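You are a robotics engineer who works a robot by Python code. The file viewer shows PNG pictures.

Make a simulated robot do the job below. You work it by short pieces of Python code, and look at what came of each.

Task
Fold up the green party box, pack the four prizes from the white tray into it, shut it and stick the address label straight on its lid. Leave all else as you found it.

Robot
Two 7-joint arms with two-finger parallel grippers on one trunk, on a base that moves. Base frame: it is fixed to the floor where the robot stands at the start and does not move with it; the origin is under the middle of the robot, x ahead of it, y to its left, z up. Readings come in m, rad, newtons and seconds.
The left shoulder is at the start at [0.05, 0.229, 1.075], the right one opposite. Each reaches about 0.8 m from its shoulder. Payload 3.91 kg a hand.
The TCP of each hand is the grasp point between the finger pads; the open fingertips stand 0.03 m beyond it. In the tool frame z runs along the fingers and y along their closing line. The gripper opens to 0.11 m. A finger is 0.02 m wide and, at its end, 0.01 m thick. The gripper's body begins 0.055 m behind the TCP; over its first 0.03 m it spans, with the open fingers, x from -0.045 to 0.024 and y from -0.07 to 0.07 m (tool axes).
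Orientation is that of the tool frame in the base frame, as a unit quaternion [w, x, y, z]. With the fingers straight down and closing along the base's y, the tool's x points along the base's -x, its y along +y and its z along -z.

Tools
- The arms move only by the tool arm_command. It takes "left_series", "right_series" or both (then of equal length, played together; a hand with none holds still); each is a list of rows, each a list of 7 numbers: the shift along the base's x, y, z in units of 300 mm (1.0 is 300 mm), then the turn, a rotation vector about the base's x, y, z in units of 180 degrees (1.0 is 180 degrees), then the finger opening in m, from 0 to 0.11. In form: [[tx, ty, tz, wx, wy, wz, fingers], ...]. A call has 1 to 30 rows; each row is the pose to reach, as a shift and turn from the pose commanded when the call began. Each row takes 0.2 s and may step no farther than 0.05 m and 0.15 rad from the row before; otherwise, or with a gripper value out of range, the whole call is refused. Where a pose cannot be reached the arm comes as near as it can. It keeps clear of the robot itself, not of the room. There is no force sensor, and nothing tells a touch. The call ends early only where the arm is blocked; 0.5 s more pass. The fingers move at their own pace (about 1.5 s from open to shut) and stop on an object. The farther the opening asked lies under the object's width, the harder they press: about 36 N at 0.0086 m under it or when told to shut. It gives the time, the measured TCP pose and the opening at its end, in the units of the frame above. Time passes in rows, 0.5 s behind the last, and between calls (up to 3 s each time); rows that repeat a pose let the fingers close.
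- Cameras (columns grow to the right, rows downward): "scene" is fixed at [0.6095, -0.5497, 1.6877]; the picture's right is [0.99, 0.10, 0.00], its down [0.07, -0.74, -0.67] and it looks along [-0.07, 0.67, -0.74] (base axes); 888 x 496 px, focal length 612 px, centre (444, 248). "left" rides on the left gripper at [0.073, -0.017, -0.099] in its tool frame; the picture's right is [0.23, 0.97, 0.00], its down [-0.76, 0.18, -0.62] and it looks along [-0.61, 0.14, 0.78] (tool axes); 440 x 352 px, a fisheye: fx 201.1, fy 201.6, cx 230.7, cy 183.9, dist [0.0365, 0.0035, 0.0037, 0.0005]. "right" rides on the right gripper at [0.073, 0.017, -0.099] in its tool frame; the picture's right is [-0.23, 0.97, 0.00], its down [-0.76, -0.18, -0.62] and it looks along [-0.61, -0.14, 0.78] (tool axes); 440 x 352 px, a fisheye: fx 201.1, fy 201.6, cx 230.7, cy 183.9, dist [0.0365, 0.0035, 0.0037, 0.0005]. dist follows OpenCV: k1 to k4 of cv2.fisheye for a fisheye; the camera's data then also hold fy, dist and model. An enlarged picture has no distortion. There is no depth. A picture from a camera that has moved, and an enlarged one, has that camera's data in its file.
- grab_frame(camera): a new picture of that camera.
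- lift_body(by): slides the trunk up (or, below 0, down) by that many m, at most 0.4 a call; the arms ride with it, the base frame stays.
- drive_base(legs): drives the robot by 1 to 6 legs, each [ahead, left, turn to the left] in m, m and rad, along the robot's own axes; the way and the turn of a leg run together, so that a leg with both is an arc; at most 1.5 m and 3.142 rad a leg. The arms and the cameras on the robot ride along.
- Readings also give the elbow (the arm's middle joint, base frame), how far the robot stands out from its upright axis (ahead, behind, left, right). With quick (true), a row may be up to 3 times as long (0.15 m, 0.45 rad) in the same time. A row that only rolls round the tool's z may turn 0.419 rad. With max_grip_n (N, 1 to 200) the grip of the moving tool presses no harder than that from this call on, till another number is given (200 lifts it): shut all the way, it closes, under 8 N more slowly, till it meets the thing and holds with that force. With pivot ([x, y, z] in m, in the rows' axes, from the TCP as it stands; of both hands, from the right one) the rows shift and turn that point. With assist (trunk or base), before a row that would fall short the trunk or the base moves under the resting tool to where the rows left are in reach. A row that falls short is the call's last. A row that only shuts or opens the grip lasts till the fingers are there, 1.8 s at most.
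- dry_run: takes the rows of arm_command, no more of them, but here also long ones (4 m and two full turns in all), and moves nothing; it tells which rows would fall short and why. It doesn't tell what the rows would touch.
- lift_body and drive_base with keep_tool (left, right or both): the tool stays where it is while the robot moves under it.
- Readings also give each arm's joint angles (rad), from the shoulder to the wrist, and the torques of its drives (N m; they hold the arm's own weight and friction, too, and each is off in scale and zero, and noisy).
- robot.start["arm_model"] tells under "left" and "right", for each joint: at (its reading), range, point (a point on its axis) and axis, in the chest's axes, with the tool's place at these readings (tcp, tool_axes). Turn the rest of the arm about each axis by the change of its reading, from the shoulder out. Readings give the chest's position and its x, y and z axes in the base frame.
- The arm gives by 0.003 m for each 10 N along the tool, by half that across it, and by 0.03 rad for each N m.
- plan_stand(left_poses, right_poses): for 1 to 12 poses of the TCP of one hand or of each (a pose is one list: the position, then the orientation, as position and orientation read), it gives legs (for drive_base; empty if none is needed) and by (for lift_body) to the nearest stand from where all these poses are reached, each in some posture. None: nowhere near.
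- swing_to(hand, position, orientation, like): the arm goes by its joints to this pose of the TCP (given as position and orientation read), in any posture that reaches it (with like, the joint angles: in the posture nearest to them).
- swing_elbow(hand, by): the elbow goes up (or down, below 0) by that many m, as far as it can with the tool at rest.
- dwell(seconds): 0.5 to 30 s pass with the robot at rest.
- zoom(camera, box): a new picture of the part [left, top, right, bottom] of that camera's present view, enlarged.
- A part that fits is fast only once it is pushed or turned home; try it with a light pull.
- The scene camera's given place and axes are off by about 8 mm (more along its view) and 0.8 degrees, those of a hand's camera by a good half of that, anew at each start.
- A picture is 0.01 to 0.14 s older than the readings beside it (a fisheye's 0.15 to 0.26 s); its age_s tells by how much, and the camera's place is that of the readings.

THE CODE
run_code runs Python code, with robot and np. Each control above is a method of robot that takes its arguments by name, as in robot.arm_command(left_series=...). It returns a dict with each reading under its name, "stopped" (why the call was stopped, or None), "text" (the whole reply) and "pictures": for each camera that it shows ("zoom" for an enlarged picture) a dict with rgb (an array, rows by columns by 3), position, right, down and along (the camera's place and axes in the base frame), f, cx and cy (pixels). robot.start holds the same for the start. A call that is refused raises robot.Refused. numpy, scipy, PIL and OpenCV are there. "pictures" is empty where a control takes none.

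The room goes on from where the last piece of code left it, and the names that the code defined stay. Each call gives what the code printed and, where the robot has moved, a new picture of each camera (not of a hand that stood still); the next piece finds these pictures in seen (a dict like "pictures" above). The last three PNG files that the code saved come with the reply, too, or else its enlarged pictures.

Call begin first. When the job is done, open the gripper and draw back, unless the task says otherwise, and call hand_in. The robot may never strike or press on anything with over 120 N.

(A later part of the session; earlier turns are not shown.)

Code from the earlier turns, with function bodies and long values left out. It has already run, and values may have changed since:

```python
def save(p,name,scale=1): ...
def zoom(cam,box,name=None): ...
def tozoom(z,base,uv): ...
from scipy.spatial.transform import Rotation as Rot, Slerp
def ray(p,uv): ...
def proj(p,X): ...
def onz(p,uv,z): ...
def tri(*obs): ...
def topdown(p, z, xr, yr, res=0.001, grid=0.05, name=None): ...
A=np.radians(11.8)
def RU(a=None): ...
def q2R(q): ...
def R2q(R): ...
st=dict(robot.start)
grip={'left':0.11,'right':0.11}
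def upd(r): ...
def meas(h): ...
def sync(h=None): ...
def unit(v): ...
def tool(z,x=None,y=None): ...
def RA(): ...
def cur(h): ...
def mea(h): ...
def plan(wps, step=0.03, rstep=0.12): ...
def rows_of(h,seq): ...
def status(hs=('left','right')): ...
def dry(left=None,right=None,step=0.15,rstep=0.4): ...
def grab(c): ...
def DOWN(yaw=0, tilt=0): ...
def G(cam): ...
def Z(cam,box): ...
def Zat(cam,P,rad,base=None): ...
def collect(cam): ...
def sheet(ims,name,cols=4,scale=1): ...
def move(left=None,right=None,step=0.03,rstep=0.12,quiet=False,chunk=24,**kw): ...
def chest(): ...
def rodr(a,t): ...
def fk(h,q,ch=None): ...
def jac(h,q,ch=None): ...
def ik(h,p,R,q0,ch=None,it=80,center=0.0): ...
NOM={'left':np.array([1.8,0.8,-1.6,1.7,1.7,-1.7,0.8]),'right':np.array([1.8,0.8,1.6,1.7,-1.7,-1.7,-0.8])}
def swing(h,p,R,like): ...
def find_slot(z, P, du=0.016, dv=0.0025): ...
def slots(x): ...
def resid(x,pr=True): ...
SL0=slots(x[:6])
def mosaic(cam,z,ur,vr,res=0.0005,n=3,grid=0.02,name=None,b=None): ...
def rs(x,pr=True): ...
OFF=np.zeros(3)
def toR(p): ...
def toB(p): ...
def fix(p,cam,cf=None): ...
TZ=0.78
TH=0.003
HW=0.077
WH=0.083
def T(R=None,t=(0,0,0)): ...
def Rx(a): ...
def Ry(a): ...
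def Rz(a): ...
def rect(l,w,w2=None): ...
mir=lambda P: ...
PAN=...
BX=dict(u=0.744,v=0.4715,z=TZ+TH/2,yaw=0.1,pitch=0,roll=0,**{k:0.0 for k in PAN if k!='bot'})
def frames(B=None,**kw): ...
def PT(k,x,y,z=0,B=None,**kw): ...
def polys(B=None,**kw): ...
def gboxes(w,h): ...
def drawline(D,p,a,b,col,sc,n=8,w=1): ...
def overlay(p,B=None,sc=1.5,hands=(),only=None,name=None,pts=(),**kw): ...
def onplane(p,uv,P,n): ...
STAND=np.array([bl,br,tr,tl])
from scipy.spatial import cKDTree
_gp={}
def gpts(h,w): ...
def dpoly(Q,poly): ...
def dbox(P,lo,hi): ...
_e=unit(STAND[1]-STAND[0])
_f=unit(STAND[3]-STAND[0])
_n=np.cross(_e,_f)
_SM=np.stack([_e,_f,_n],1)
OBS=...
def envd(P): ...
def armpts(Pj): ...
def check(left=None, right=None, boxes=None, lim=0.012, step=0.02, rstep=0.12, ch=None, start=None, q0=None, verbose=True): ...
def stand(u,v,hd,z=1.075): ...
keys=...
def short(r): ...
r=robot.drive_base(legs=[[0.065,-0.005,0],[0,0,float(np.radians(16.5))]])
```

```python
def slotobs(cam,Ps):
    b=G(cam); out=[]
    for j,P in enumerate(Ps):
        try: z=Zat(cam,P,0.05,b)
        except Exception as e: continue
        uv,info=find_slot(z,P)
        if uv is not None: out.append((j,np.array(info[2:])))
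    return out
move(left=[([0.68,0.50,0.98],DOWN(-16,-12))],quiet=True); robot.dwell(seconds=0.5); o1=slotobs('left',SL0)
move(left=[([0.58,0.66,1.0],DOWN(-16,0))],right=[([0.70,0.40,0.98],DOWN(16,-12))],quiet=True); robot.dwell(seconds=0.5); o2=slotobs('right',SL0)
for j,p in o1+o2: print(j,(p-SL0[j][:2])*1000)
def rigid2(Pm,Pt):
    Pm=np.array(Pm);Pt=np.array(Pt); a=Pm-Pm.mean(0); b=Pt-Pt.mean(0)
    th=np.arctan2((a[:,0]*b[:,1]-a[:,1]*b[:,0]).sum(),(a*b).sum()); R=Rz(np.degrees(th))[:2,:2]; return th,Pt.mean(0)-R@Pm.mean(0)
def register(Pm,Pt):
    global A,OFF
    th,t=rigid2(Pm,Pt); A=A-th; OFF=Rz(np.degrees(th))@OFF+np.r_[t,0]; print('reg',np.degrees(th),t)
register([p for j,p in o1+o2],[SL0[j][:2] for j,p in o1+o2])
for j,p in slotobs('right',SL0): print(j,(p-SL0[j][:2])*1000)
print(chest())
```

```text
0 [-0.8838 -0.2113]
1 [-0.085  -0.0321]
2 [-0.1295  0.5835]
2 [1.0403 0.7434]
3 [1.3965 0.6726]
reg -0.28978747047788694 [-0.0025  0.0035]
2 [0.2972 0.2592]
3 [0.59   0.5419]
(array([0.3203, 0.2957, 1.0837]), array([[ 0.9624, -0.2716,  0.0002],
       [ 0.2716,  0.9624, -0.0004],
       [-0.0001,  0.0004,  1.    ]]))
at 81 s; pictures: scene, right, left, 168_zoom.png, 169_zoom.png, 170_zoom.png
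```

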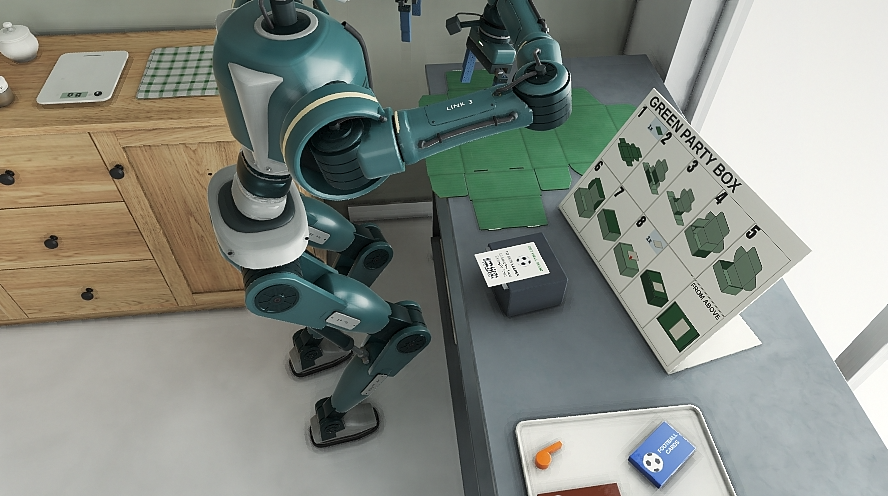

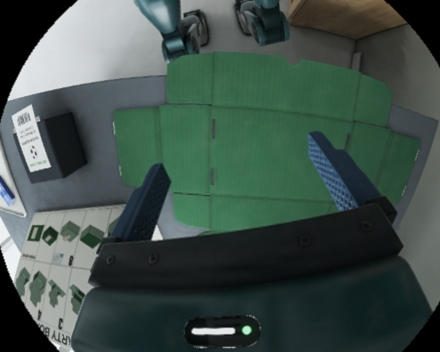

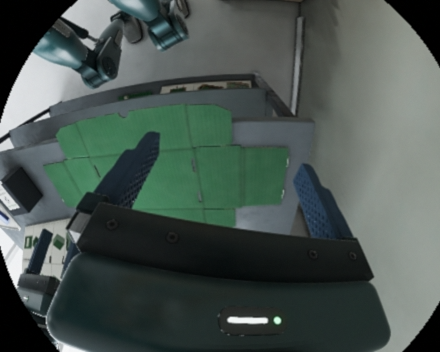

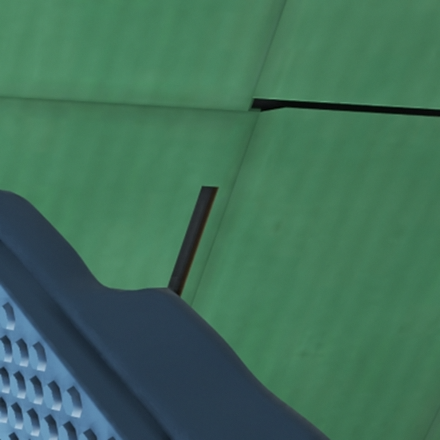

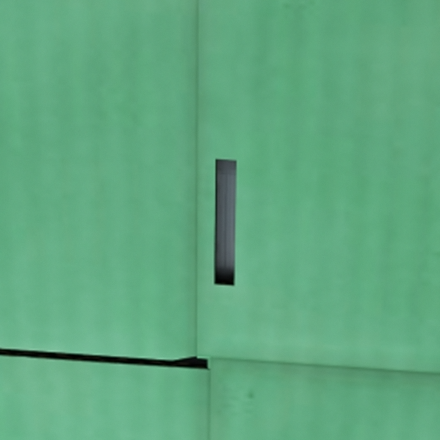

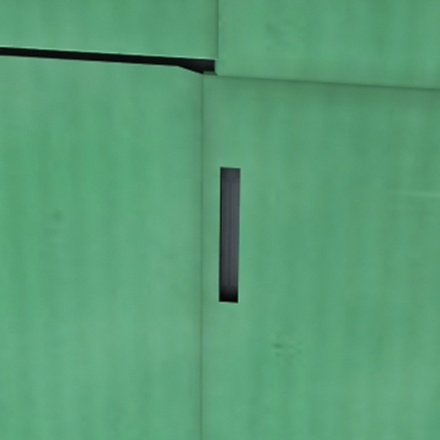

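```python
def touch(h,k,x,y,side,R,w=0.0,B=None,gap=0.0,tip=(0,0,0.03),parts=('tip+','tip-','fin+','fin-'),**kw):
    # TCP place so that the tip point lies over (x,y) of panel k and the fingers just touch its inner(+1)/outer(-1) face
    F=frames(B,**kw)[k]; n=F[:3,2]*side; P=R.apply(np.vstack([gpts(h,w)[a] for a in parts])-np.array(tip))
    base=(F@np.array([x,y,0,1]))[:3]; s=0.12
    for i in range(200):
        Q=(P+base+n*s-F[:3,3])@F[:3,:3]; d=dpoly(Q,PAN[k][2]).min()-TH/2
        if d<0.0001 or s<-0.05: break
        s-=d
    return base+n*(s+gap)-R.apply(tip)
def Bw(**kw): return dict(BX,**kw)
def lifted(th):
    c,s=np.cos(np.radians(th)),np.sin(np.radians(th)); hb=PT('B',0,0)
    return Bw(u=hb[0]-HW*c,z=hb[2]+HW*s,pitch=th,B=th)
RH=DOWN(180); ph=PT('B',0.025,-0.02,TH/2)+[0,0,0.03]
RL=Rot.from_euler('z',-10,degrees=True)*tool([np.cos(np.radians(30)),0,-np.sin(np.radians(30))],x=[0,1,0])
ths=[0,5,10,20,30,40,50,60]
pl=[touch('left','F',WH-0.018,-0.05,-1,RL,B=lifted(t)) for t in ths]; print(np.array(pl))
WR=[([0.74,0.42,0.95],DOWN(90),0.08),(ph+[0,0,0.08],RH),(ph+[0,0,0.01],RH)]
check(right=WR)
pre=pl[0]+[0,0,-0.008]
WL=[([0.54,0.60,0.92],DOWN(-90,0),0.0),(pre+[-0.04,0,0.04],RL),(pre+[-0.03,0,0],RL),(pre,RL)]
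stR={'right':(ph,RH,0.08)}
check(left=WL+[(p,RL) for p in pl],boxes=[BX]*4+[lifted(t) for t in ths],start=stR,q0={'right':[1.45,0.1,-1.55,1.0,1.5,-1.5,-1.9]})
dry(right=WR); dry(left=WL+[(p,RL) for p in pl])
```

```text
[[0.5763 0.5258 0.7658]
 [0.5746 0.5258 0.7867]
 [0.5751 0.5258 0.8088]
 [0.5842 0.5258 0.8568]
 [0.5994 0.5258 0.8952]
 [0.6196 0.5258 0.9278]
 [0.6452 0.5258 0.9564]
 [0.6758 0.5259 0.9804]]
R.tip+-B 10@2; R.tip--B 10@2
right end q [ 1.45  0.05 -1.61  0.99  1.49 -1.47 -1.92]
L.fin+-F -0@7; L.tip+-F -0@10; R.tip+-B -0@7; R.tip--B -0@7; L.tip--F 9@11; L.fin--F 10@7
left wp1 ik err 0.009 q [ 1.66  1.24 -1.61  2.51  1.53 -1.5  -0.57]
left wp1 ik err 0.046 q [ 1.57  1.29 -1.6   2.51  1.35 -1.42 -0.54]
left wp11 ik err 0.031 q [ 0.9   0.97 -0.91  2.51  0.58 -1.3  -0.6 ]
left end q [ 0.9   0.97 -0.91  2.51  0.58 -1.3  -0.6 ]
every row is in reach
left hand would fall short: row 5, 6, 7, 8, 9, 10, 11, 12, 13, 14, 15, 16, 17 (row 5: joint 4 at its end (1 is at the shoulder); short by 0.035 m and 0.262 rad; the last pose is in reach with the trunk moved by -0.1 m; with assist the robot looks for a place from which the rows are in reach)
at 81 s; pictures: scene
```

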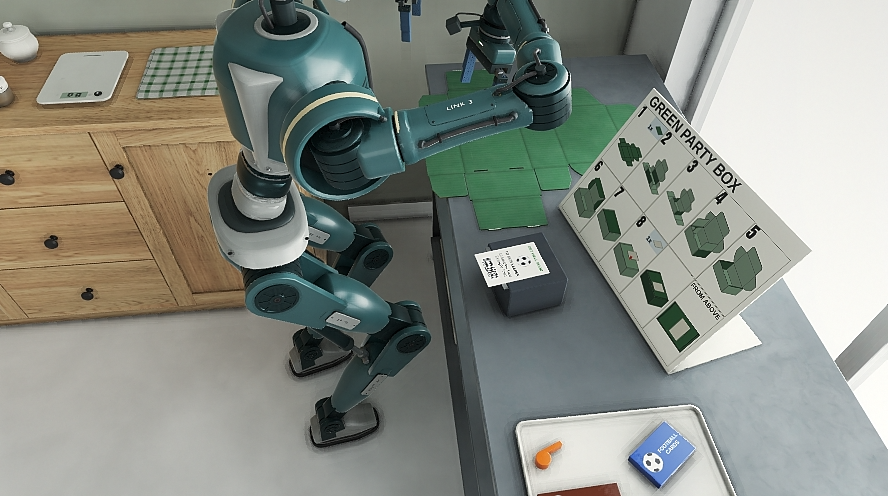

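```python
def TL(yaw,dip,roll=0):
    # fingers point along heading yaw, dipping by dip; roll 0: camera to the hand's left, 90: camera below, -90: camera above
    c,s=np.cos(np.radians(dip)),np.sin(np.radians(dip))
    return Rot.from_euler('z',yaw,degrees=True)*tool([c,0,-s],x=[0,1,0])*Rot.from_euler('z',-roll,degrees=True)
print(TL(0,30,90).apply([1,0,0]), TL(0,30,-90).apply([1,0,0]))
c0=chest()
for dz in (0,0.08):
  for yaw,dip,roll,yy in [(-40,30,0,-0.03),(-50,30,0,-0.03),(-50,30,90,-0.03),(-50,30,-90,-0.03),(-60,30,180,-0.03)]:
    RL=TL(yaw,dip,roll); pl=[touch('left','F',WH-0.018,yy,-1,RL,B=lifted(t)) for t in ths]; pre=pl[0]+[0,0,-0.008]
    WL=[(pre+[-0.02,0.02,0.10],RL,0.0),(pre+[-0.03,0,0],RL),(pre,RL)]
    print(dz,yaw,dip,roll)
    check(left=WL+[(p,RL) for p in pl],boxes=[BX]*3+[lifted(t) for t in ths],start=stR,q0={'right':[1.45,0.1,-1.55,1.0,1.5,-1.5,-1.9]},ch=(c0[0]+[0,0,dz],c0[1]))
```

```text
[-0.5    0.    -0.866] [0.5   0.    0.866]
0 -40 30 0
L.fin+-F -1@8; L.tip+-F -0@9; R.tip+-B -0@6; R.tip--B -0@6; L.tip--F 0@1; L.tip+-table 10@3; L.fin--F 10@8; L.cam-FL 10@2
left wp0 ik err 0.014 q [ 1.72  1.39 -1.53  2.51  1.43 -1.4   0.02]
left wp0 ik err 0.038 q [ 1.64  1.43 -1.5   2.51  1.34 -1.32 -0.06]
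left wp8 ik err 0.009 q [ 0.92  1.38 -1.19  2.51  1.   -0.49 -1.23]
left end q [ 1.08  1.21 -1.08  2.38  1.27 -0.68 -1.33]
0 -50 30 0
L.cam-FL -1@3; L.tip+-F -0@1; L.fin+-F -0@9; L.tip--F -0@1; R.tip+-B -0@6; R.tip--B -0@6; L.car+-F 4@2; L.body-F 5@2; L.tip+-table 9@3; L.fin--F 10@9; L.cam-table 12@2
left wp0 ik err 0.015 q [ 1.65  1.43 -1.49  2.51  1.43 -1.33 -0.1 ]
left wp0 ik err 0.033 q [ 1.57  1.48 -1.46  2.51  1.36 -1.24 -0.19]
left wp0 ik err 0.019 q [ 0.84  1.63 -1.39  2.51  1.01 -0.3  -1.25]
left end q [ 0.84  1.13 -0.78  2.27  1.59 -0.8  -1.77]
0 -50 30 90
L.body-FL -1@6; L.body-F -1@4; L.fin+-F -1@6; L.tip+-F -0@1; R.tip+-B -0@6; R.tip--B -0@6; L.car+-F 2@2; L.tip--F 5@1; L.fin--F 8@6; L.tip+-table 9@3
left wp0 ik err 0.002 q [ 1.3   1.6  -1.54  2.51  1.5  -0.69 -0.09]
left wp0 ik err 0.002 q [ 1.3   1.6  -1.54  2.51  1.5  -0.69 -0.09]
left end q [ 0.81  1.11 -0.75  2.27  1.58 -0.82 -0.2 ]
0 -50 30 -90
L.body-FL -1@6; L.body-F -1@4; L.fin--F -1@6; L.tip--F -0@1; R.tip+-B -0@6; R.tip--B -0@6; L.car--F 2@2; L.tip+-F 5@1; L.fin+-F 8@6; L.tip--table 9@3
left end q [ 0.5   0.8  -0.3   2.27  1.43 -1.19  2.92]
0 -60 30 180
L.pod-FL -1@2; L.pod-F -1@4; L.tip--F -1@1; L.body-F -1@2; L.fin--F -1@9; L.tip+-F -1@1; R.tip+-B -0@6; R.tip--B -0@6; L.car--F 0@3; L.body-FL 3@2; L.fin+-F 9@1; L.car+-F 10@3; L.tip--table 10@4
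left end q [ 0.67  0.94 -0.51  2.15  1.72 -1.08  1.1 ]
0.08 -40 30 0
L.fin+-F -1@8; L.tip+-F -0@9; R.tip+-B -0@6; R.tip--B -0@6; L.tip--F 0@1; L.tip+-table 10@3; L.fin--F 10@8; L.cam-FL 10@2
left wp0 ik err 0.016 q [ 1.39  1.39 -1.57  2.51  1.08 -1.25  0.07]
left wp0 ik err 0.032 q [ 1.29  1.42 -1.55  2.51  0.96 -1.17  0.  ]
left wp0 ik err 0.020 q [ 0.7   1.49 -1.45  2.51  0.2  -0.6  -0.3 ]
left end q [ 1.09  1.21 -1.4   2.33  0.97 -0.45 -1.24]
0.08 -50 30 0
L.cam-FL -1@3; L.tip+-F -0@1; L.fin+-F -0@9; L.tip--F -0@1; R.tip+-B -0@6; R.tip--B -0@6; L.car+-F 4@2; L.body-F 5@2; L.tip+-table 9@3; L.fin--F 10@9; L.cam-table 12@2
left wp0 ik err 0.013 q [ 1.32  1.43 -1.53  2.51  1.08 -1.16 -0.05]
left wp0 ik err 0.023 q [ 1.22  1.46 -1.51  2.51  0.98 -1.07 -0.13]
left wp0 ik err 0.007 q [ 0.79  1.52 -1.43  2.51  0.53 -0.57 -0.47]
left end q [ 2.09  1.01 -2.53  2.22  0.76  0.06 -0.87]
0.08 -50 30 90
L.body-FL -1@6; L.body-F -1@4; L.fin+-F -1@6; L.tip+-F -0@1; R.tip+-B -0@6; R.tip--B -0@6; L.car+-F 2@2; L.tip--F 5@1; L.fin--F 8@6; L.tip+-table 9@3
left end q [ 0.45  1.   -0.6   2.22  1.43 -0.8  -0.36]
0.08 -50 30 -90
L.body-FL -1@6; L.body-F -1@4; L.fin--F -1@6; L.tip--F -0@1; R.tip+-B -0@6; R.tip--B -0@6; L.car--F 2@2; L.tip+-F 5@1; L.fin+-F 8@6; L.tip--table 9@3
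left end q [ 0.21  0.62 -0.2   2.22  1.29 -1.22  2.68]
0.08 -60 30 180
L.pod-FL -1@2; L.pod-F -1@4; L.tip--F -1@1; L.body-F -1@2; L.fin--F -1@9; L.tip+-F -1@1; R.tip+-B -0@6; R.tip--B -0@6; L.car--F 0@3; L.body-FL 3@2; L.fin+-F 9@1; L.car+-F 10@3; L.tip--table 10@4
left end q [ 0.42  0.87 -0.47  2.1   1.62 -1.03  0.92]
at 81 s; pictures: none, as the robot has not moved
```

```python
for dz in (0.06,0.12):
  for yaw,dip,roll,yy in [(-35,30,0,-0.09),(-35,20,0,-0.09),(-35,40,0,-0.09),(-35,35,180,-0.09)]:
    RL=TL(yaw,dip,roll); pl=[touch('left','F',WH-0.018,yy,-1,RL,B=lifted(t)) for t in ths]; pre=pl[0]+[0,0,-0.008]
    WL=[(pre+[-0.03,0.05,0.08],RL,0.0),(pre+[-0.03,0.02,0],RL),(pre,RL)]
    print(dz,yaw,dip,roll)
    check(left=WL+[(p,RL) for p in pl],boxes=[BX]*3+[lifted(t) for t in ths],start={'left':(WL[0][0],RL,0),**stR},q0={'left':[0.8,1.4,-1.4,2.3,0.5,-0.6,0+np.radians(roll)*0.8],'right':[1.45,0.1,-1.55,1.0,1.5,-1.5,-1.9]},ch=(c0[0]+[0,0,dz],c0[1]))
    print('  R',ik('right',ph,RH,[1.45,0.1,-1.55,1.0,1.5,-1.5,-1.9],(c0[0]+[0,0,dz],c0[1]))[:2], [np.round(np.linalg.norm(p+RL.apply([0,0,-.19])-(c0[0]+c0[1]@[0.05,0.229,dz])),2) for p in pl])
```

```text
0.06 -35 30 0
L.fin+-F -1@4; L.tip+-F -0@9; R.tip+-B -0@6; R.tip--B -0@6; L.fin+-FL 0@3; L.tip+-FL 5@1; L.tip--F 8@10; L.tip--FL 9@1; L.tip+-table 10@2; L.fin--F 11@8; L.fin--FL 12@8
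left end q [ 1.08  1.37 -1.31  2.31  1.24 -0.42 -1.45]
  R (array([ 1.3228,  0.0026, -1.6297,  0.8782,  1.4143, -1.3685, -1.9675]), 1.276873895304543e-05) [np.float64(0.35), np.float64(0.33), np.float64(0.31), np.float64(0.28), np.float64(0.27), np.float64(0.26), np.float64(0.27), np.float64(0.28)]
0.06 -35 20 0
L.fin+-F -1@7; L.tip+-F -0@9; R.tip+-B -0@6; R.tip--B -0@6; L.fin+-FL 1@4; L.tip+-FL 6@1; L.tip--F 7@10; L.tip--FL 9@1; L.tip+-table 12@2; L.fin--F 12@7; L.fin--FL 12@7
left end q [ 1.73  1.38 -2.16  2.29 -0.13 -0.06 -0.12]
  R (array([ 1.3228,  0.0026, -1.6297,  0.8782,  1.4143, -1.3685, -1.9675]), 1.276873895304543e-05) [np.float64(0.37), np.float64(0.35), np.float64(0.34), np.float64(0.31), np.float64(0.28), np.float64(0.27), np.float64(0.28), np.float64(0.29)]
0.06 -35 40 0
L.fin+-F -1@8; L.tip+-F -0@10; R.tip+-B -0@6; R.tip--B -0@6; L.fin+-FL 1@4; L.tip+-FL 2@1; L.tip--F 8@10; L.fin--F 9@8; L.tip+-table 10@3; L.fin--FL 10@8; L.tip--FL 11@1; L.car+-FL 12@2
left end q [ 0.87  1.25 -0.95  2.29  1.3  -0.8  -1.46]
  R (array([ 1.3228,  0.0026, -1.6297,  0.8782,  1.4143, -1.3685, -1.9675]), 1.276873895304543e-05) [np.float64(0.34), np.float64(0.32), np.float64(0.3), np.float64(0.27), np.float64(0.25), np.float64(0.25), np.float64(0.27), np.float64(0.29)]
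0.06 -35 35 180
L.fin--F -1@4; L.tip--F -0@10; R.tip+-B -0@6; R.tip--B -0@6; L.fin--FL 0@3; L.tip--FL 6@1; L.tip+-FL 8@1; L.tip+-F 8@10; L.fin+-F 9@8; L.tip--table 10@3; L.fin+-FL 10@8
left wp7 ik err 0.091 q [ 1.94  1.41 -2.57  2.4   2.86  0.21 -0.29]
left wp7 ik err 0.214 q [ 2.14  1.46 -2.57  2.48  2.86  0.27 -0.55]
left wp10 ik err 0.612 q [ 2.9   1.46 -2.57  2.51  2.86  0.77 -0.98]
left end q [ 2.9   1.46 -2.57  2.51  2.86  0.77 -0.98]
  R (array([ 1.3228,  0.0026, -1.6297,  0.8782,  1.4143, -1.3685, -1.9675]), 1.276873895304543e-05) [np.float64(0.34), np.float64(0.32), np.float64(0.3), np.float64(0.28), np.float64(0.26), np.float64(0.26), np.float64(0.27), np.float64(0.28)]
0.12 -35 30 0
L.fin+-F -1@4; L.tip+-F -0@9; R.tip+-B -0@6; R.tip--B -0@6; L.fin+-FL 0@3; L.tip+-FL 5@1; L.tip--F 8@10; L.tip--FL 9@1; L.tip+-table 10@2; L.fin--F 11@8; L.fin--FL 12@8
left end q [ 1.38  1.31 -1.86  2.23  0.8  -0.21 -1.1 ]
  R (array([ 1.2206, -0.0724, -1.6594,  0.6987,  1.3853, -1.2667, -2.0511]), 8.740489377082495e-06) [np.float64(0.4), np.float64(0.38), np.float64(0.36), np.float64(0.33), np.float64(0.31), np.float64(0.29), np.float64(0.29), np.float64(0.3)]
0.12 -35 20 0
L.fin+-F -1@7; L.tip+-F -0@9; R.tip+-B -0@6; R.tip--B -0@6; L.fin+-FL 1@4; L.tip+-FL 6@1; L.tip--F 7@10; L.tip--FL 9@1; L.tip+-table 12@2; L.fin--F 12@7; L.fin--FL 12@7
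left end q [ 1.09  1.33 -1.67  2.19 -0.96 -0.07  0.54]
  R (array([ 1.2206, -0.0724, -1.6594,  0.6987,  1.3853, -1.2667, -2.0511]), 8.740489377082495e-06) [np.float64(0.42), np.float64(0.4), np.float64(0.39), np.float64(0.35), np.float64(0.33), np.float64(0.31), np.float64(0.31), np.float64(0.32)]
0.12 -35 40 0
L.fin+-F -1@8; L.tip+-F -0@10; R.tip+-B -0@6; R.tip--B -0@6; L.fin+-FL 1@4; L.tip+-FL 2@1; L.tip--F 8@10; L.fin--F 9@8; L.tip+-table 10@3; L.fin--FL 10@8; L.tip--FL 11@1; L.car+-FL 12@2
left end q [ 0.95  1.26 -1.26  2.24  1.14 -0.6  -1.42]
  R (array([ 1.2206, -0.0724, -1.6594,  0.6987,  1.3853, -1.2667, -2.0511]), 8.740489377082495e-06) [np.float64(0.39), np.float64(0.36), np.float64(0.34), np.float64(0.31), np.float64(0.29), np.float64(0.28), np.float64(0.29), np.float64(0.3)]
0.12 -35 35 180
L.fin--F -1@4; L.tip--F -0@10; R.tip+-B -0@6; R.tip--B -0@6; L.fin--FL 0@3; L.tip--FL 6@1; L.tip+-FL 8@1; L.tip+-F 8@10; L.fin+-F 9@8; L.tip--table 10@3; L.fin+-FL 10@8
left end q [ 0.32  1.14 -0.59  2.24  1.15 -0.69  1.51]
  R (array([ 1.2206, -0.0724, -1.6594,  0.6987,  1.3853, -1.2667, -2.0511]), 8.740489377082495e-06) [np.float64(0.39), np.float64(0.37), np.float64(0.35), np.float64(0.32), np.float64(0.3), np.float64(0.29), np.float64(0.29), np.float64(0.3)]
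at 81 s; pictures: none, as the robot has not moved
```

```python
def lift(by,**kw):
    r=robot.lift_body(by=by,**kw); upd(r); sync(); print(short(r))
lift(0.07)
move(right=[([0.76,0.42,0.97],DOWN(90),0.08),(ph+[0,0,0.08],RH),(ph+[0,0,0.008],RH)])
def hold(h,n=2): 
    move(**{h:[(None,None,None)]*n})
hold('right')
for dz in (0.004,0.001,-0.001,-0.003):
    move(right=[(ph+[0,0,dz],RH)],step=0.004); print(np.round(st['right_joint torques'],1))
```

```text
['trunk travel left (down, up): [-0.374, 0.129]', 'robot x, y, heading: [0.252, 0.3564, 0.486]', 'chest position: [0.2546, 0.3549, 1.1538]']
right pos [0.8459 0.453  0.8229] err mm [-0.1  1.3  1.9] rot err [-0.2  0.  -0.2] w 0.0799 q [ 1.36 -0.   -1.7   0.88  1.48 -1.34 -1.96] elb [0.71 0.19 1.09]
right pos [0.846 0.453 0.823] err mm [0.  1.3 2. ] rot err [-0.2  0.  -0.3] w 0.0799 q [ 1.36 -0.   -1.7   0.88  1.48 -1.34 -1.96] elb [0.71 0.19 1.09]
right pos [0.8455 0.4533 0.8183] err mm [-0.5  1.6  1.3] rot err [-0.2  0.  -0.3] w 0.0799 q [ 1.36 -0.01 -1.73  0.86  1.5  -1.32 -1.96] elb [0.71 0.19 1.09]
[18.9 -0.8  4.2  0.5  0.  -0.  -0. ]
right pos [0.847  0.4516 0.8156] err mm [ 0.9 -0.1  1.6] rot err [-0.2  0.  -0.3] w 0.0799 q [ 1.35 -0.01 -1.73  0.86  1.5  -1.31 -1.97] elb [0.71 0.19 1.08]
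[18.9 -1.1  4.3  0.6 -0.  -0.  -0.1]
right pos [0.8472 0.4535 0.8133] err mm [1.1 1.8 1.3] rot err [-0.2  0.  -0.3] w 0.0799 q [ 1.35 -0.02 -1.73  0.84  1.5  -1.31 -1.97] elb [0.71 0.19 1.08]
[19.  -1.1  4.3  0.7  0.  -0.  -0.1]
right pos [0.8464 0.4517 0.8129] err mm [0.3 0.  2.9] rot err [-0.1  0.  -0.3] w 0.0799 q [ 1.34 -0.02 -1.73  0.85  1.5  -1.31 -1.97] elb [0.71 0.19 1.08]
[18.  -0.8  3.6  0.8  0.  -0.1  0. ]
at 92 s; pictures: scene, right, left
```

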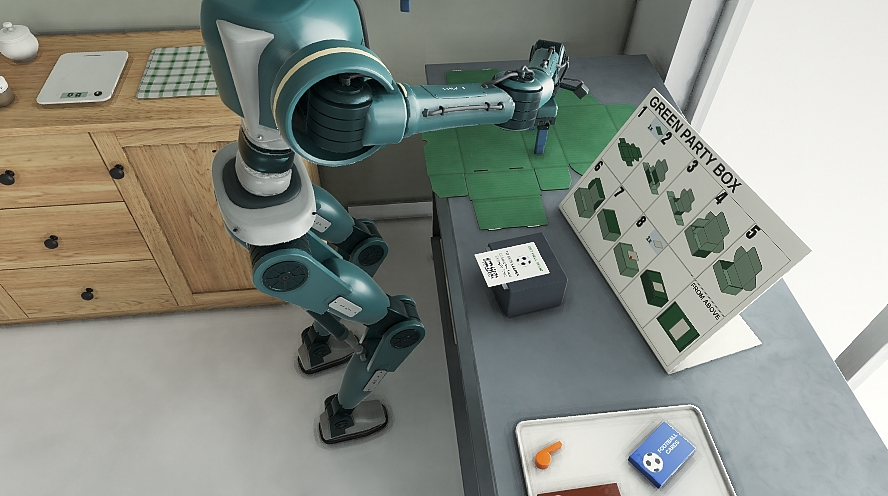

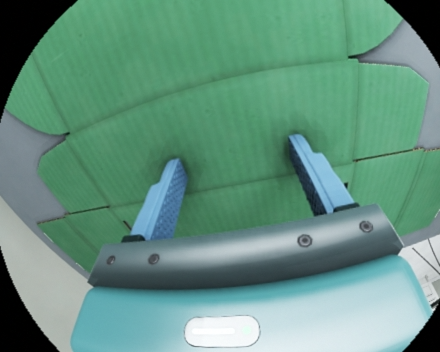

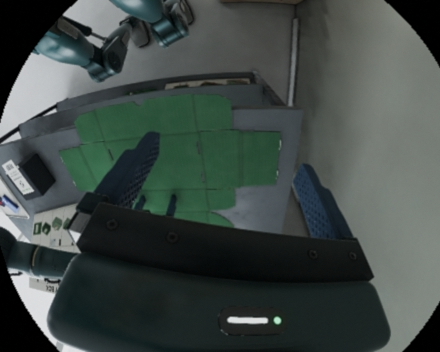

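```python
move(right=[(ph+[0,0,-0.005],RH)],step=0.004); print(np.round(st['right_joint torques'],1))
RL=TL(-35,40,0); pl=[touch('left','F',WH-0.018,-0.075,-1,RL,B=lifted(t)) for t in ths]; pre=pl[0]+[0,0,-0.008]
WL=[([0.56,0.66,0.95],DOWN(-90,0),0.0),(pre+[-0.03,0.06,0.09],RL,0.0),(pre+[-0.035,0.025,0],RL),(pre,RL)]
res,notes=check(left=WL+[(p,RL) for p in pl],boxes=[BX]*4+[lifted(t) for t in ths])
r=dry(left=WL+[(p,RL) for p in pl])
```

```text
right pos [0.8464 0.4516 0.8129] err mm [ 0.3 -0.1  4.9] rot err [ 0.1 -0.2 -0.3] w 0.0799 q [ 1.34 -0.01 -1.73  0.85  1.49 -1.31 -1.97] elb [0.71 0.19 1.08]
[14.4 -1.   2.8  0.2 -0.1 -0.3 -0. ]
R.tip+-B -1@7; R.tip--B -1@7; L.fin+-F -1@9; L.tip+-F -0@11; L.tip+-FL 6@2; L.tip--F 8@11; L.fin--F 9@9; L.car+-F 9@3; L.tip--FL 10@2; L.tip+-table 10@4
left end q [ 0.9   1.21 -1.02  2.31  1.2  -0.79 -1.38]
every row is in reach
at 92 s; pictures: scene
```

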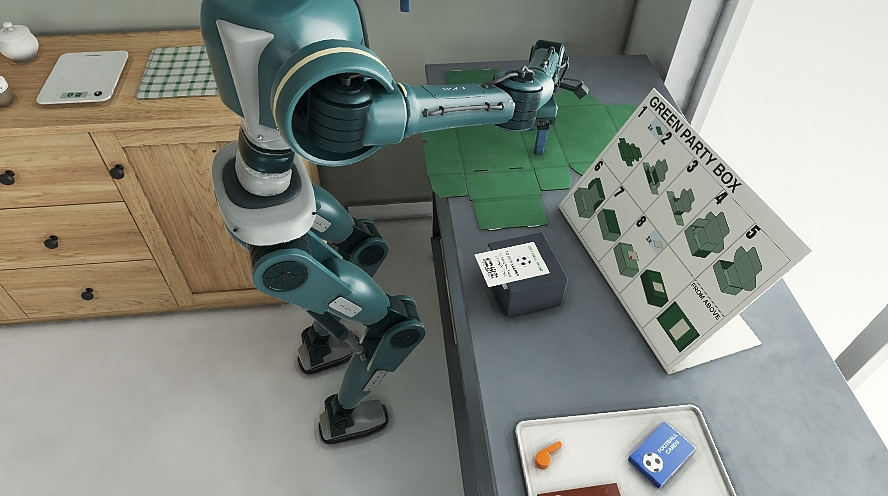

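```python
move(left=WL[:3]); move(left=WL[3:],step=0.01)
move(left=[(p,RL) for p in pl[:3]],step=0.01)
def look(B=None,P=None,rad=0.2,cams=('left','right'),name='a.png',**kw):
    P=PT('bot',0,0,0.04,B,**kw) if P is None else P
    overlay(Zat('scene',P,rad),B,sc=1.5,name=name,**kw)
    if cams: sheet([overlay(G(c),B,sc=2,**kw) for c in cams],'b.png')
look(lifted(10))
```

```text
left pos [0.5457 0.5835 0.7482] err mm [-2.3 -0.9  3.3] rot err [ 0.2 -0.2  0.2] w 0.0 q [ 0.64  1.32 -1.74  2.11 -0.83 -0.21  0.08] elb [0.28 0.83 1.08]
left pos [0.5833 0.559  0.7463] err mm [ 0.3 -0.5  1.4] rot err [ 0.1 -0.2 -0. ] w 0.0 q [ 0.84  1.19 -1.88  2.08 -0.55 -0.29 -0.11] elb [0.32 0.83 1.06]
left pos [0.5795 0.5602 0.803 ] err mm [-0.3  0.8  1.7] rot err [ 0.2 -0.1  0.1] w 0.0 q [ 1.09  1.3  -2.04  2.26 -0.27 -0.31 -0.32] elb [0.3  0.83 1.1 ]
at 101 s; pictures: scene, left, a.png, b.png
```

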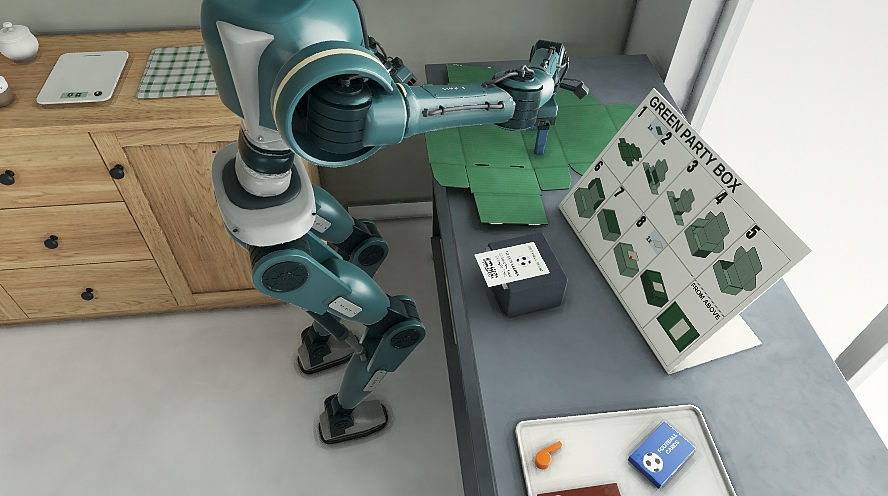

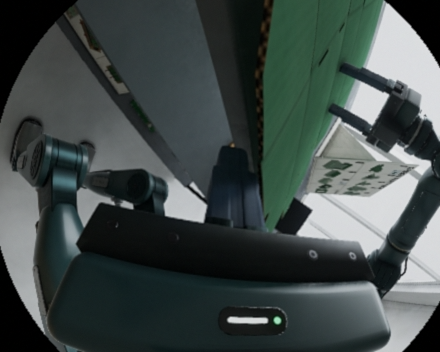

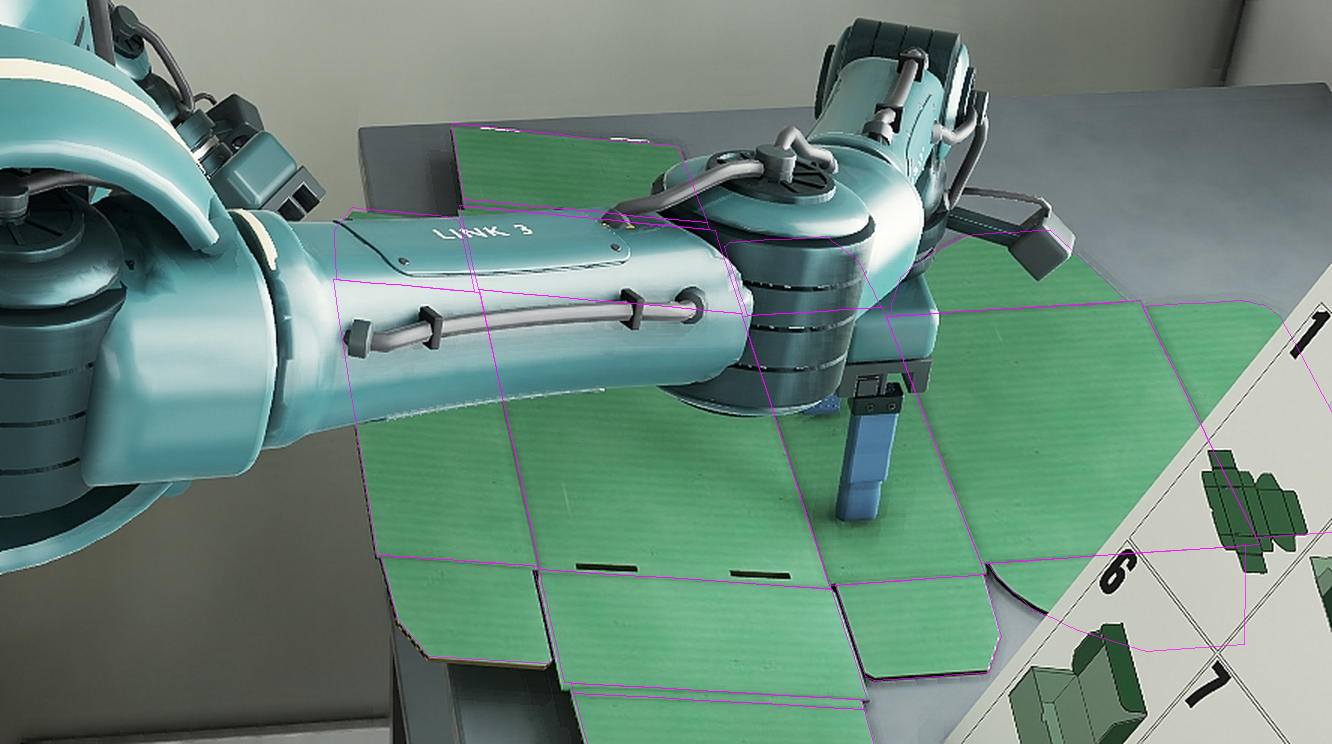

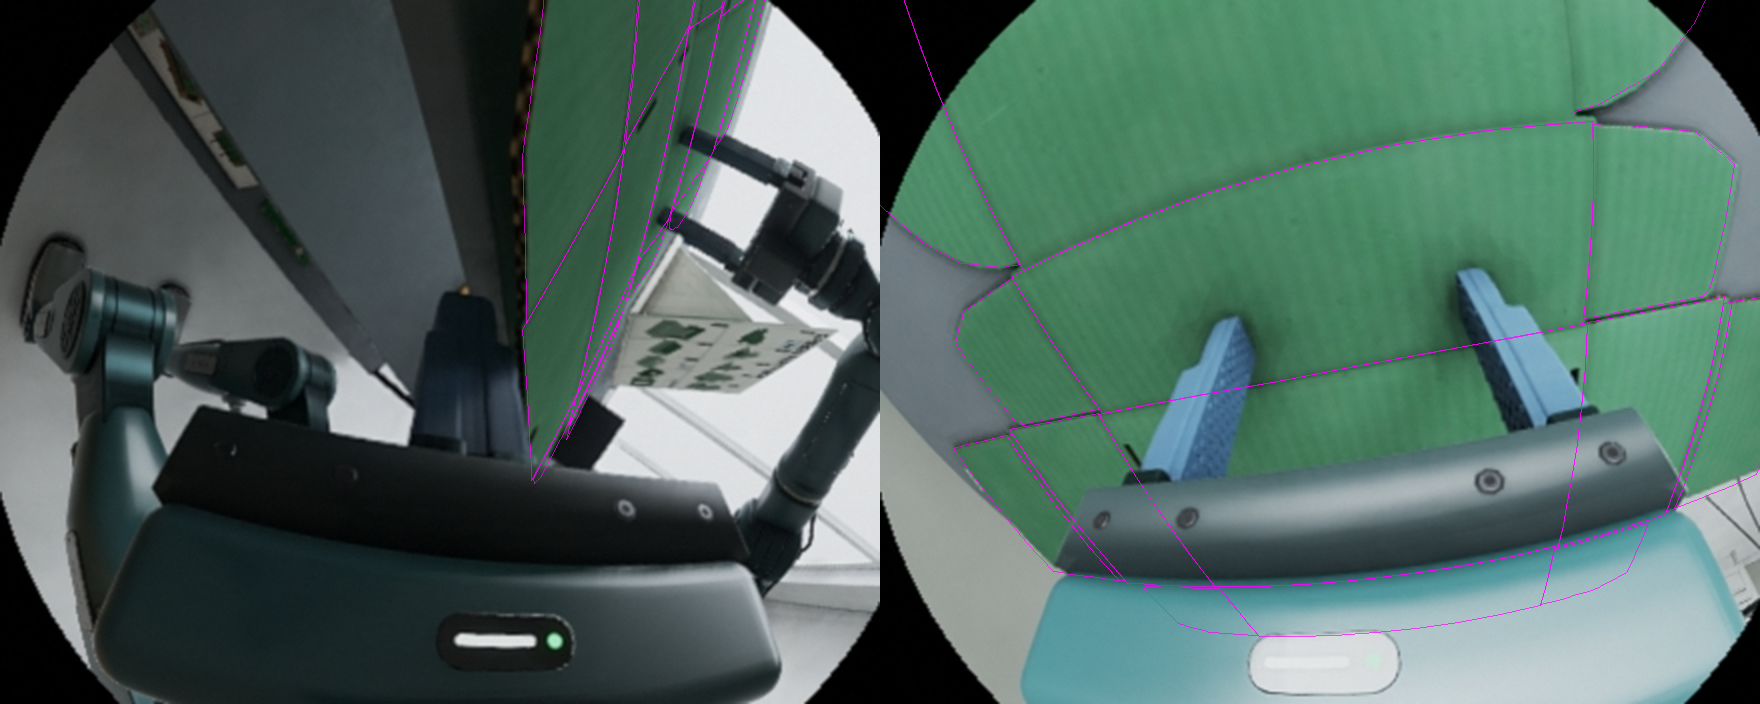

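```python
move(left=[(p,RL) for p in pl[3:6]],step=0.012)
look(lifted(40))
```

```text
left pos [0.6235 0.5585 0.9295] err mm [-0.2 -1.   0.6] rot err [0.2 0.  0. ] w 0.0 q [ 1.71  1.36 -2.16  2.44  0.8  -0.44 -1.03] elb [0.3  0.84 1.15]
at 104 s; pictures: scene, left, a.png, b.png
```

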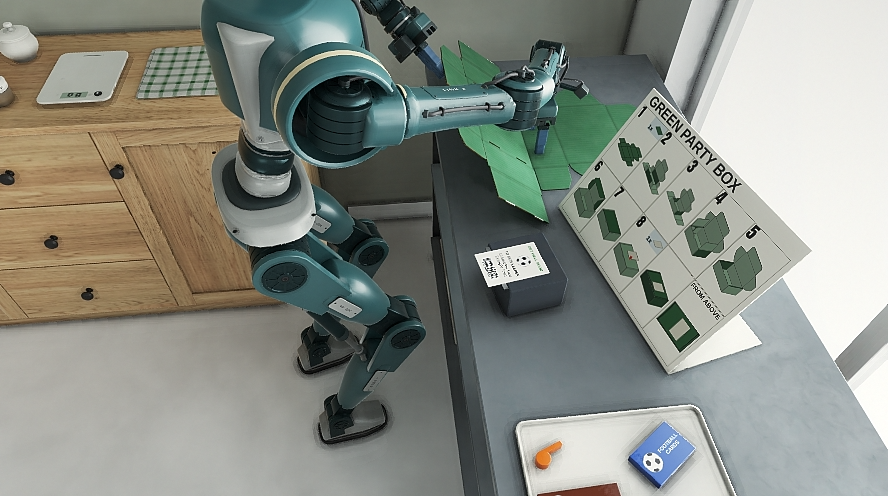

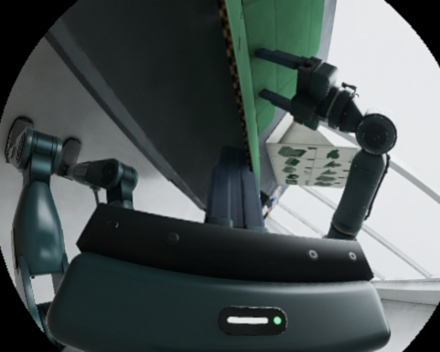

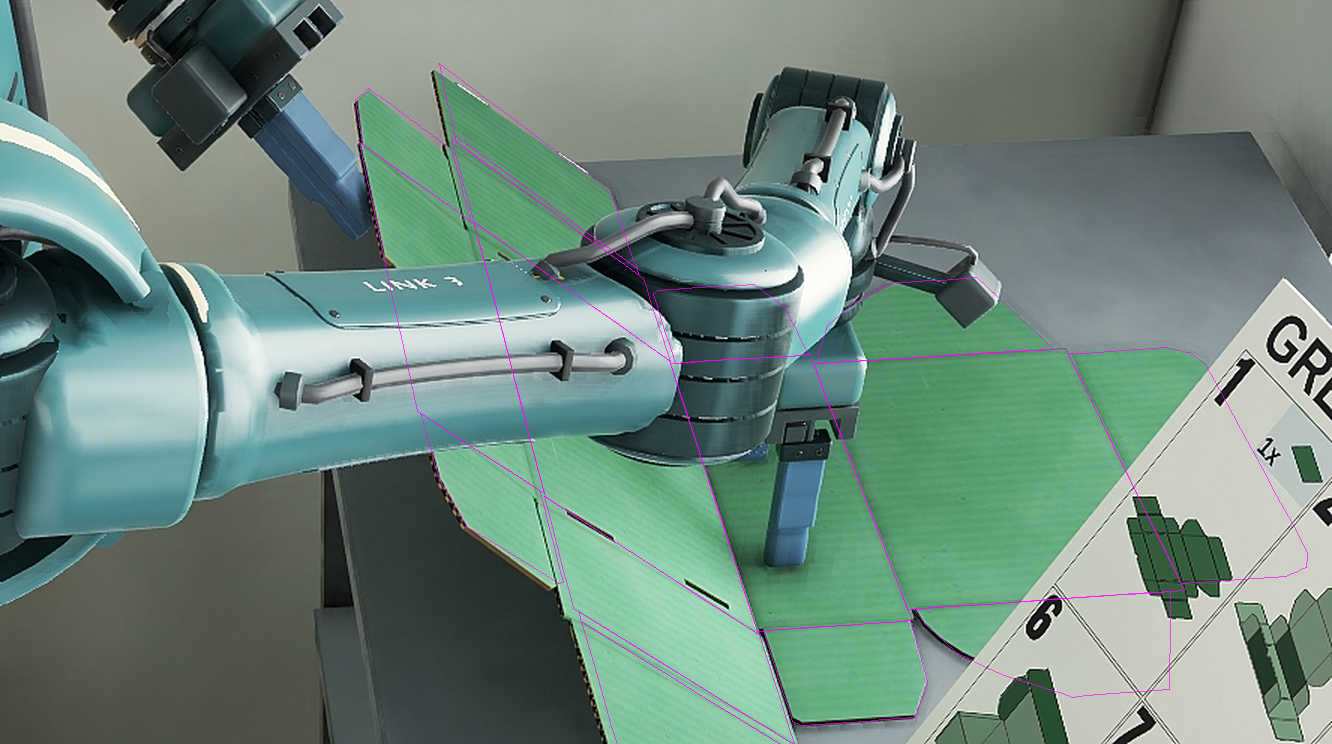

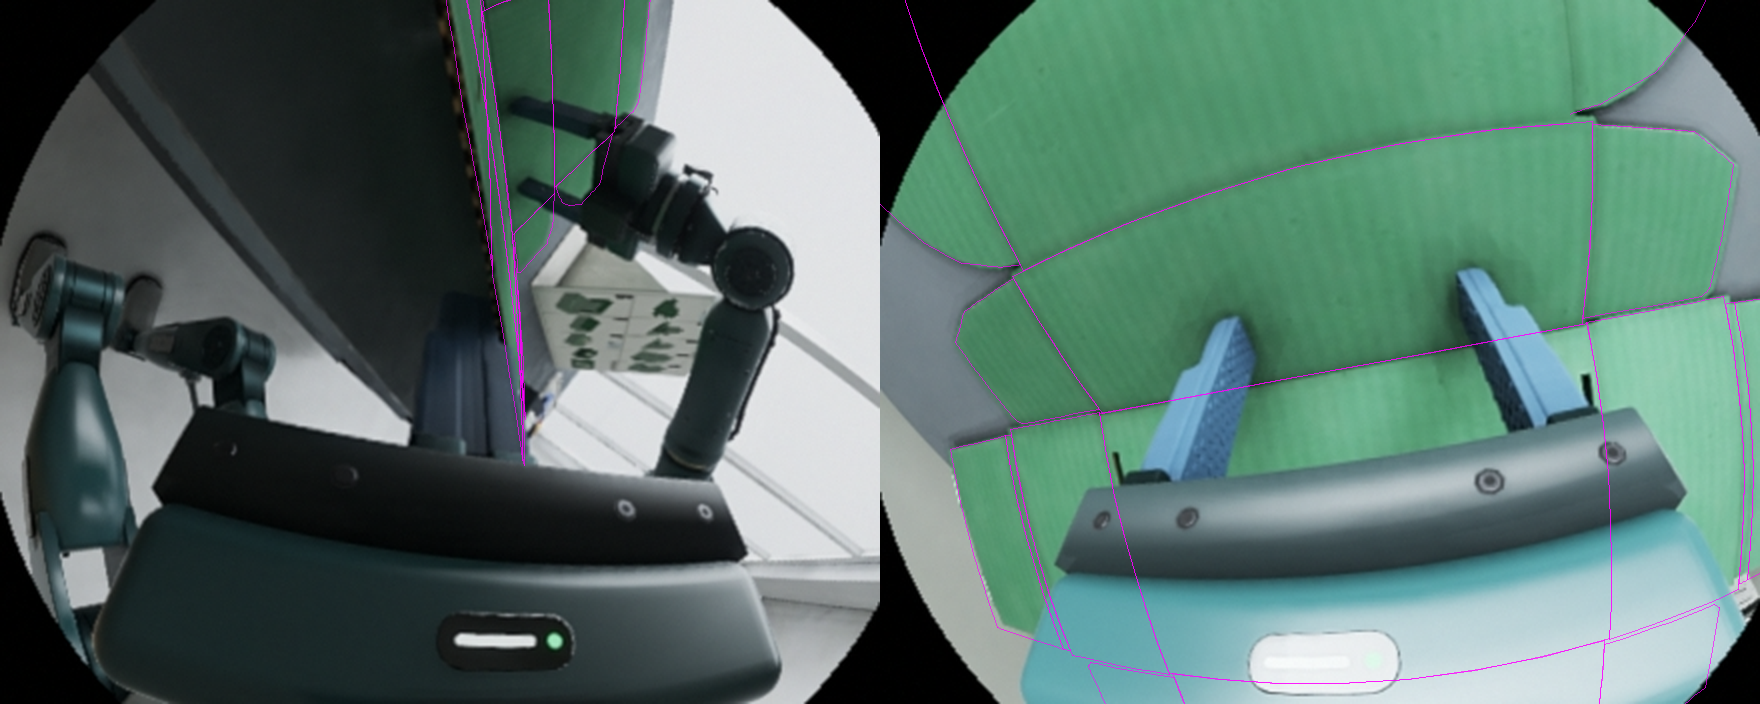

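```python
def lifted2(th,f=6): return dict(lifted(th),F=f)
th2=[45,50,55,60,64,68,72]
p2=[touch('left','F',WH-0.022,-0.075,-1,RL,B=lifted2(t)) for t in th2]
BX0=dict(BX)
check(left=[(p,RL) for p in p2],boxes=[lifted2(t) for t in th2],start={},lim=0.04)
move(left=[(p,RL) for p in p2[:4]],step=0.012)
look(lifted2(60))
```

```text
R.tip+-B -1@5; R.tip--B -1@5; L.tip+-F 0@0; R.arm-FR 0@6; R.arm-F 0@6; L.fin+-F 1@0; L.tip--F 7@6; R.pod-bot 7@6; L.fin--F 11@0; R.tip+-bot 13@0; R.tip--bot 14@0; R.fin+-bot 19@6; R.fin--bot 19@6; L.fin+-FL 20@0; L.fin--FL 21@0; R.fin+-B 22@1; R.fin--B 22@1; L.tip+-FL 23@0; L.tip--FL 23@0; R.body-bot 24@6; R.pod-F 26@6; R.j6-F 26@6; R.car+-bot 31@6; R.car--bot 31@6; R.wrist-bot 33@6; R.wrist-F 36@6; R.body-SR 38@6; L.car+-F 39@0; L.car--F 39@0
left end q [ 1.31  1.12 -1.35  2.15  1.32 -0.75 -1.38]
left pos [0.686  0.5597 0.9867] err mm [-0.8  0.1  2.8] rot err [0.2 0.  0. ] w 0.0 q [ 1.88  1.2  -2.08  2.29  1.2  -0.49 -1.18] elb [0.35 0.84 1.18]
at 106 s; pictures: scene, left, a.png, b.png
```

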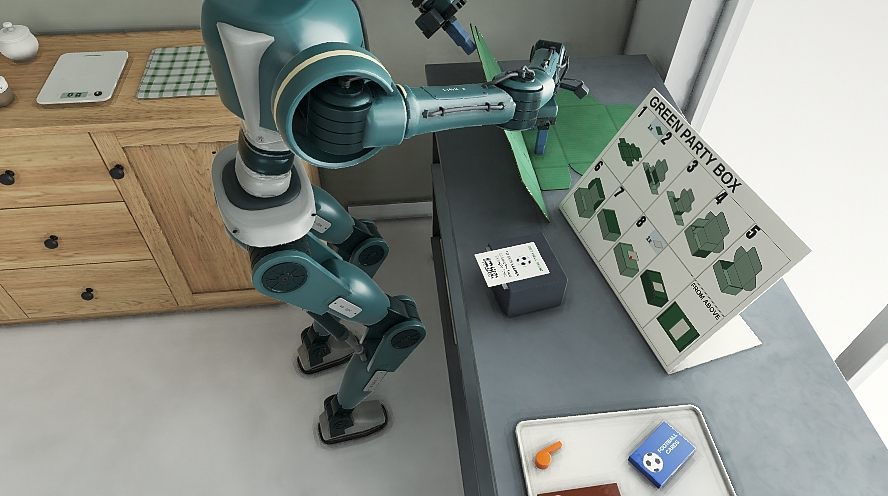

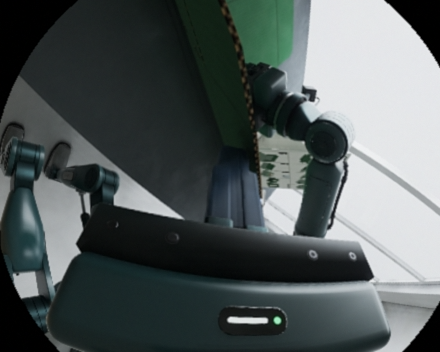

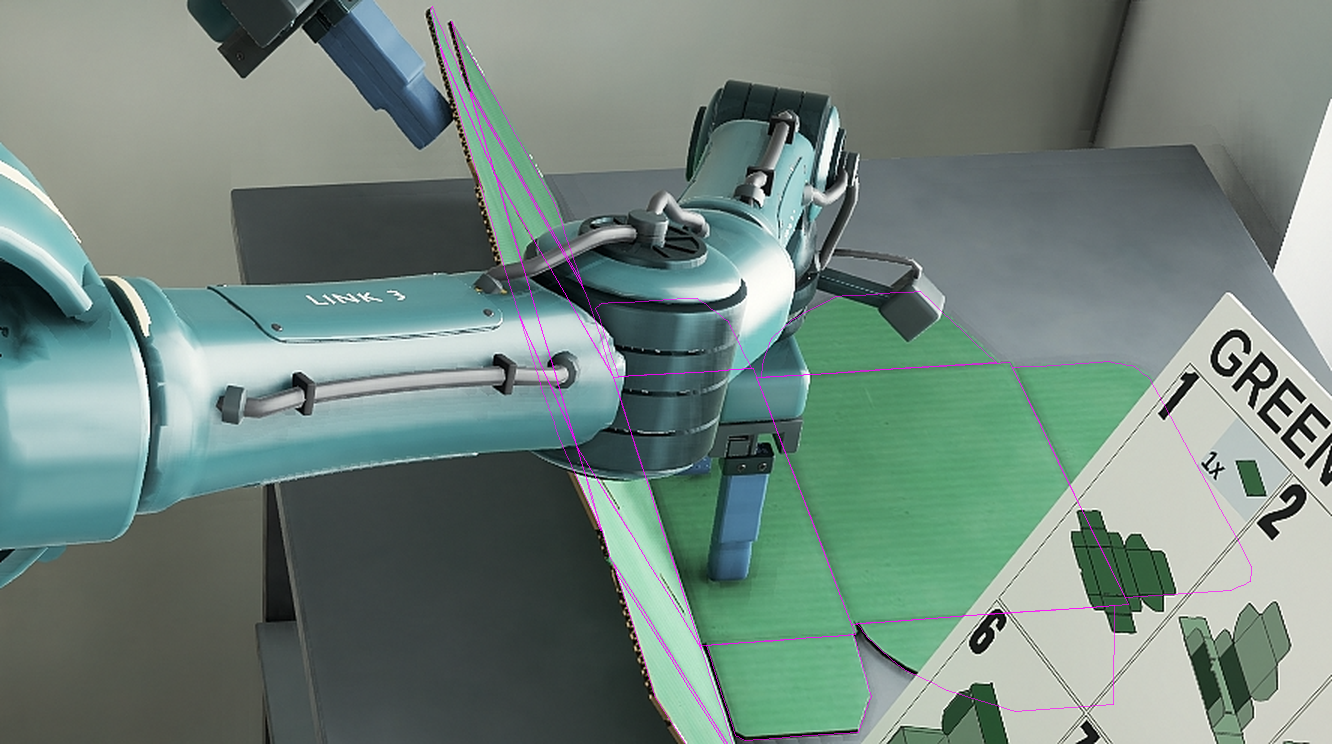

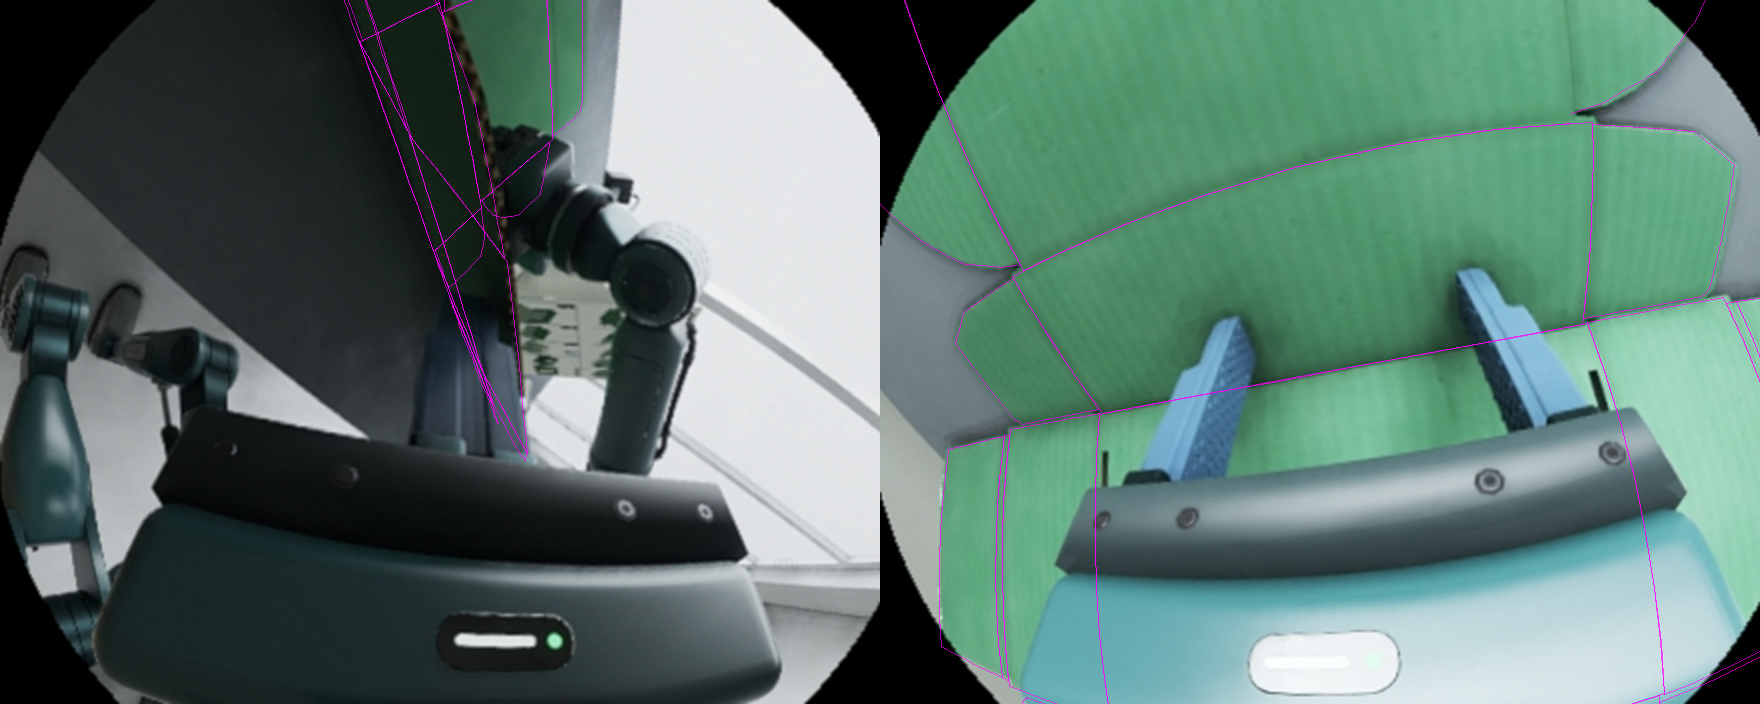

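```python
move(left=[(p2[4],RL),(0.25*p2[4]+0.75*p2[5],RL)],step=0.01); hold('left',3)
move(left=[(p,RL) for p in p2[:5][::-1]]+[(pl[5],RL),(pl[4],RL),(pl[3],RL)],step=0.012)
look(lifted2(35,0))
```

```text
left pos [0.7075 0.5585 0.999 ] err mm [-3.  -1.1  2.4] rot err [ 0.2 -0.1  0.1] w 0.0 q [ 1.9   1.14 -2.06  2.23  1.29 -0.49 -1.22] elb [0.37 0.83 1.19]
left pos [0.7081 0.5583 0.9988] err mm [-2.3 -1.3  2.2] rot err [ 0.1 -0.2  0. ] w 0.0 q [ 1.9   1.14 -2.06  2.22  1.29 -0.49 -1.22] elb [0.37 0.83 1.19]
left pos [0.5848 0.5579 0.8473] err mm [-0.7 -1.5  1.2] rot err [ 0.1 -0.2  0. ] w 0.0 q [ 1.22  1.37 -2.03  2.36  0.11 -0.34 -0.63] elb [0.29 0.84 1.11]
at 113 s; pictures: scene, left, a.png, b.png
```

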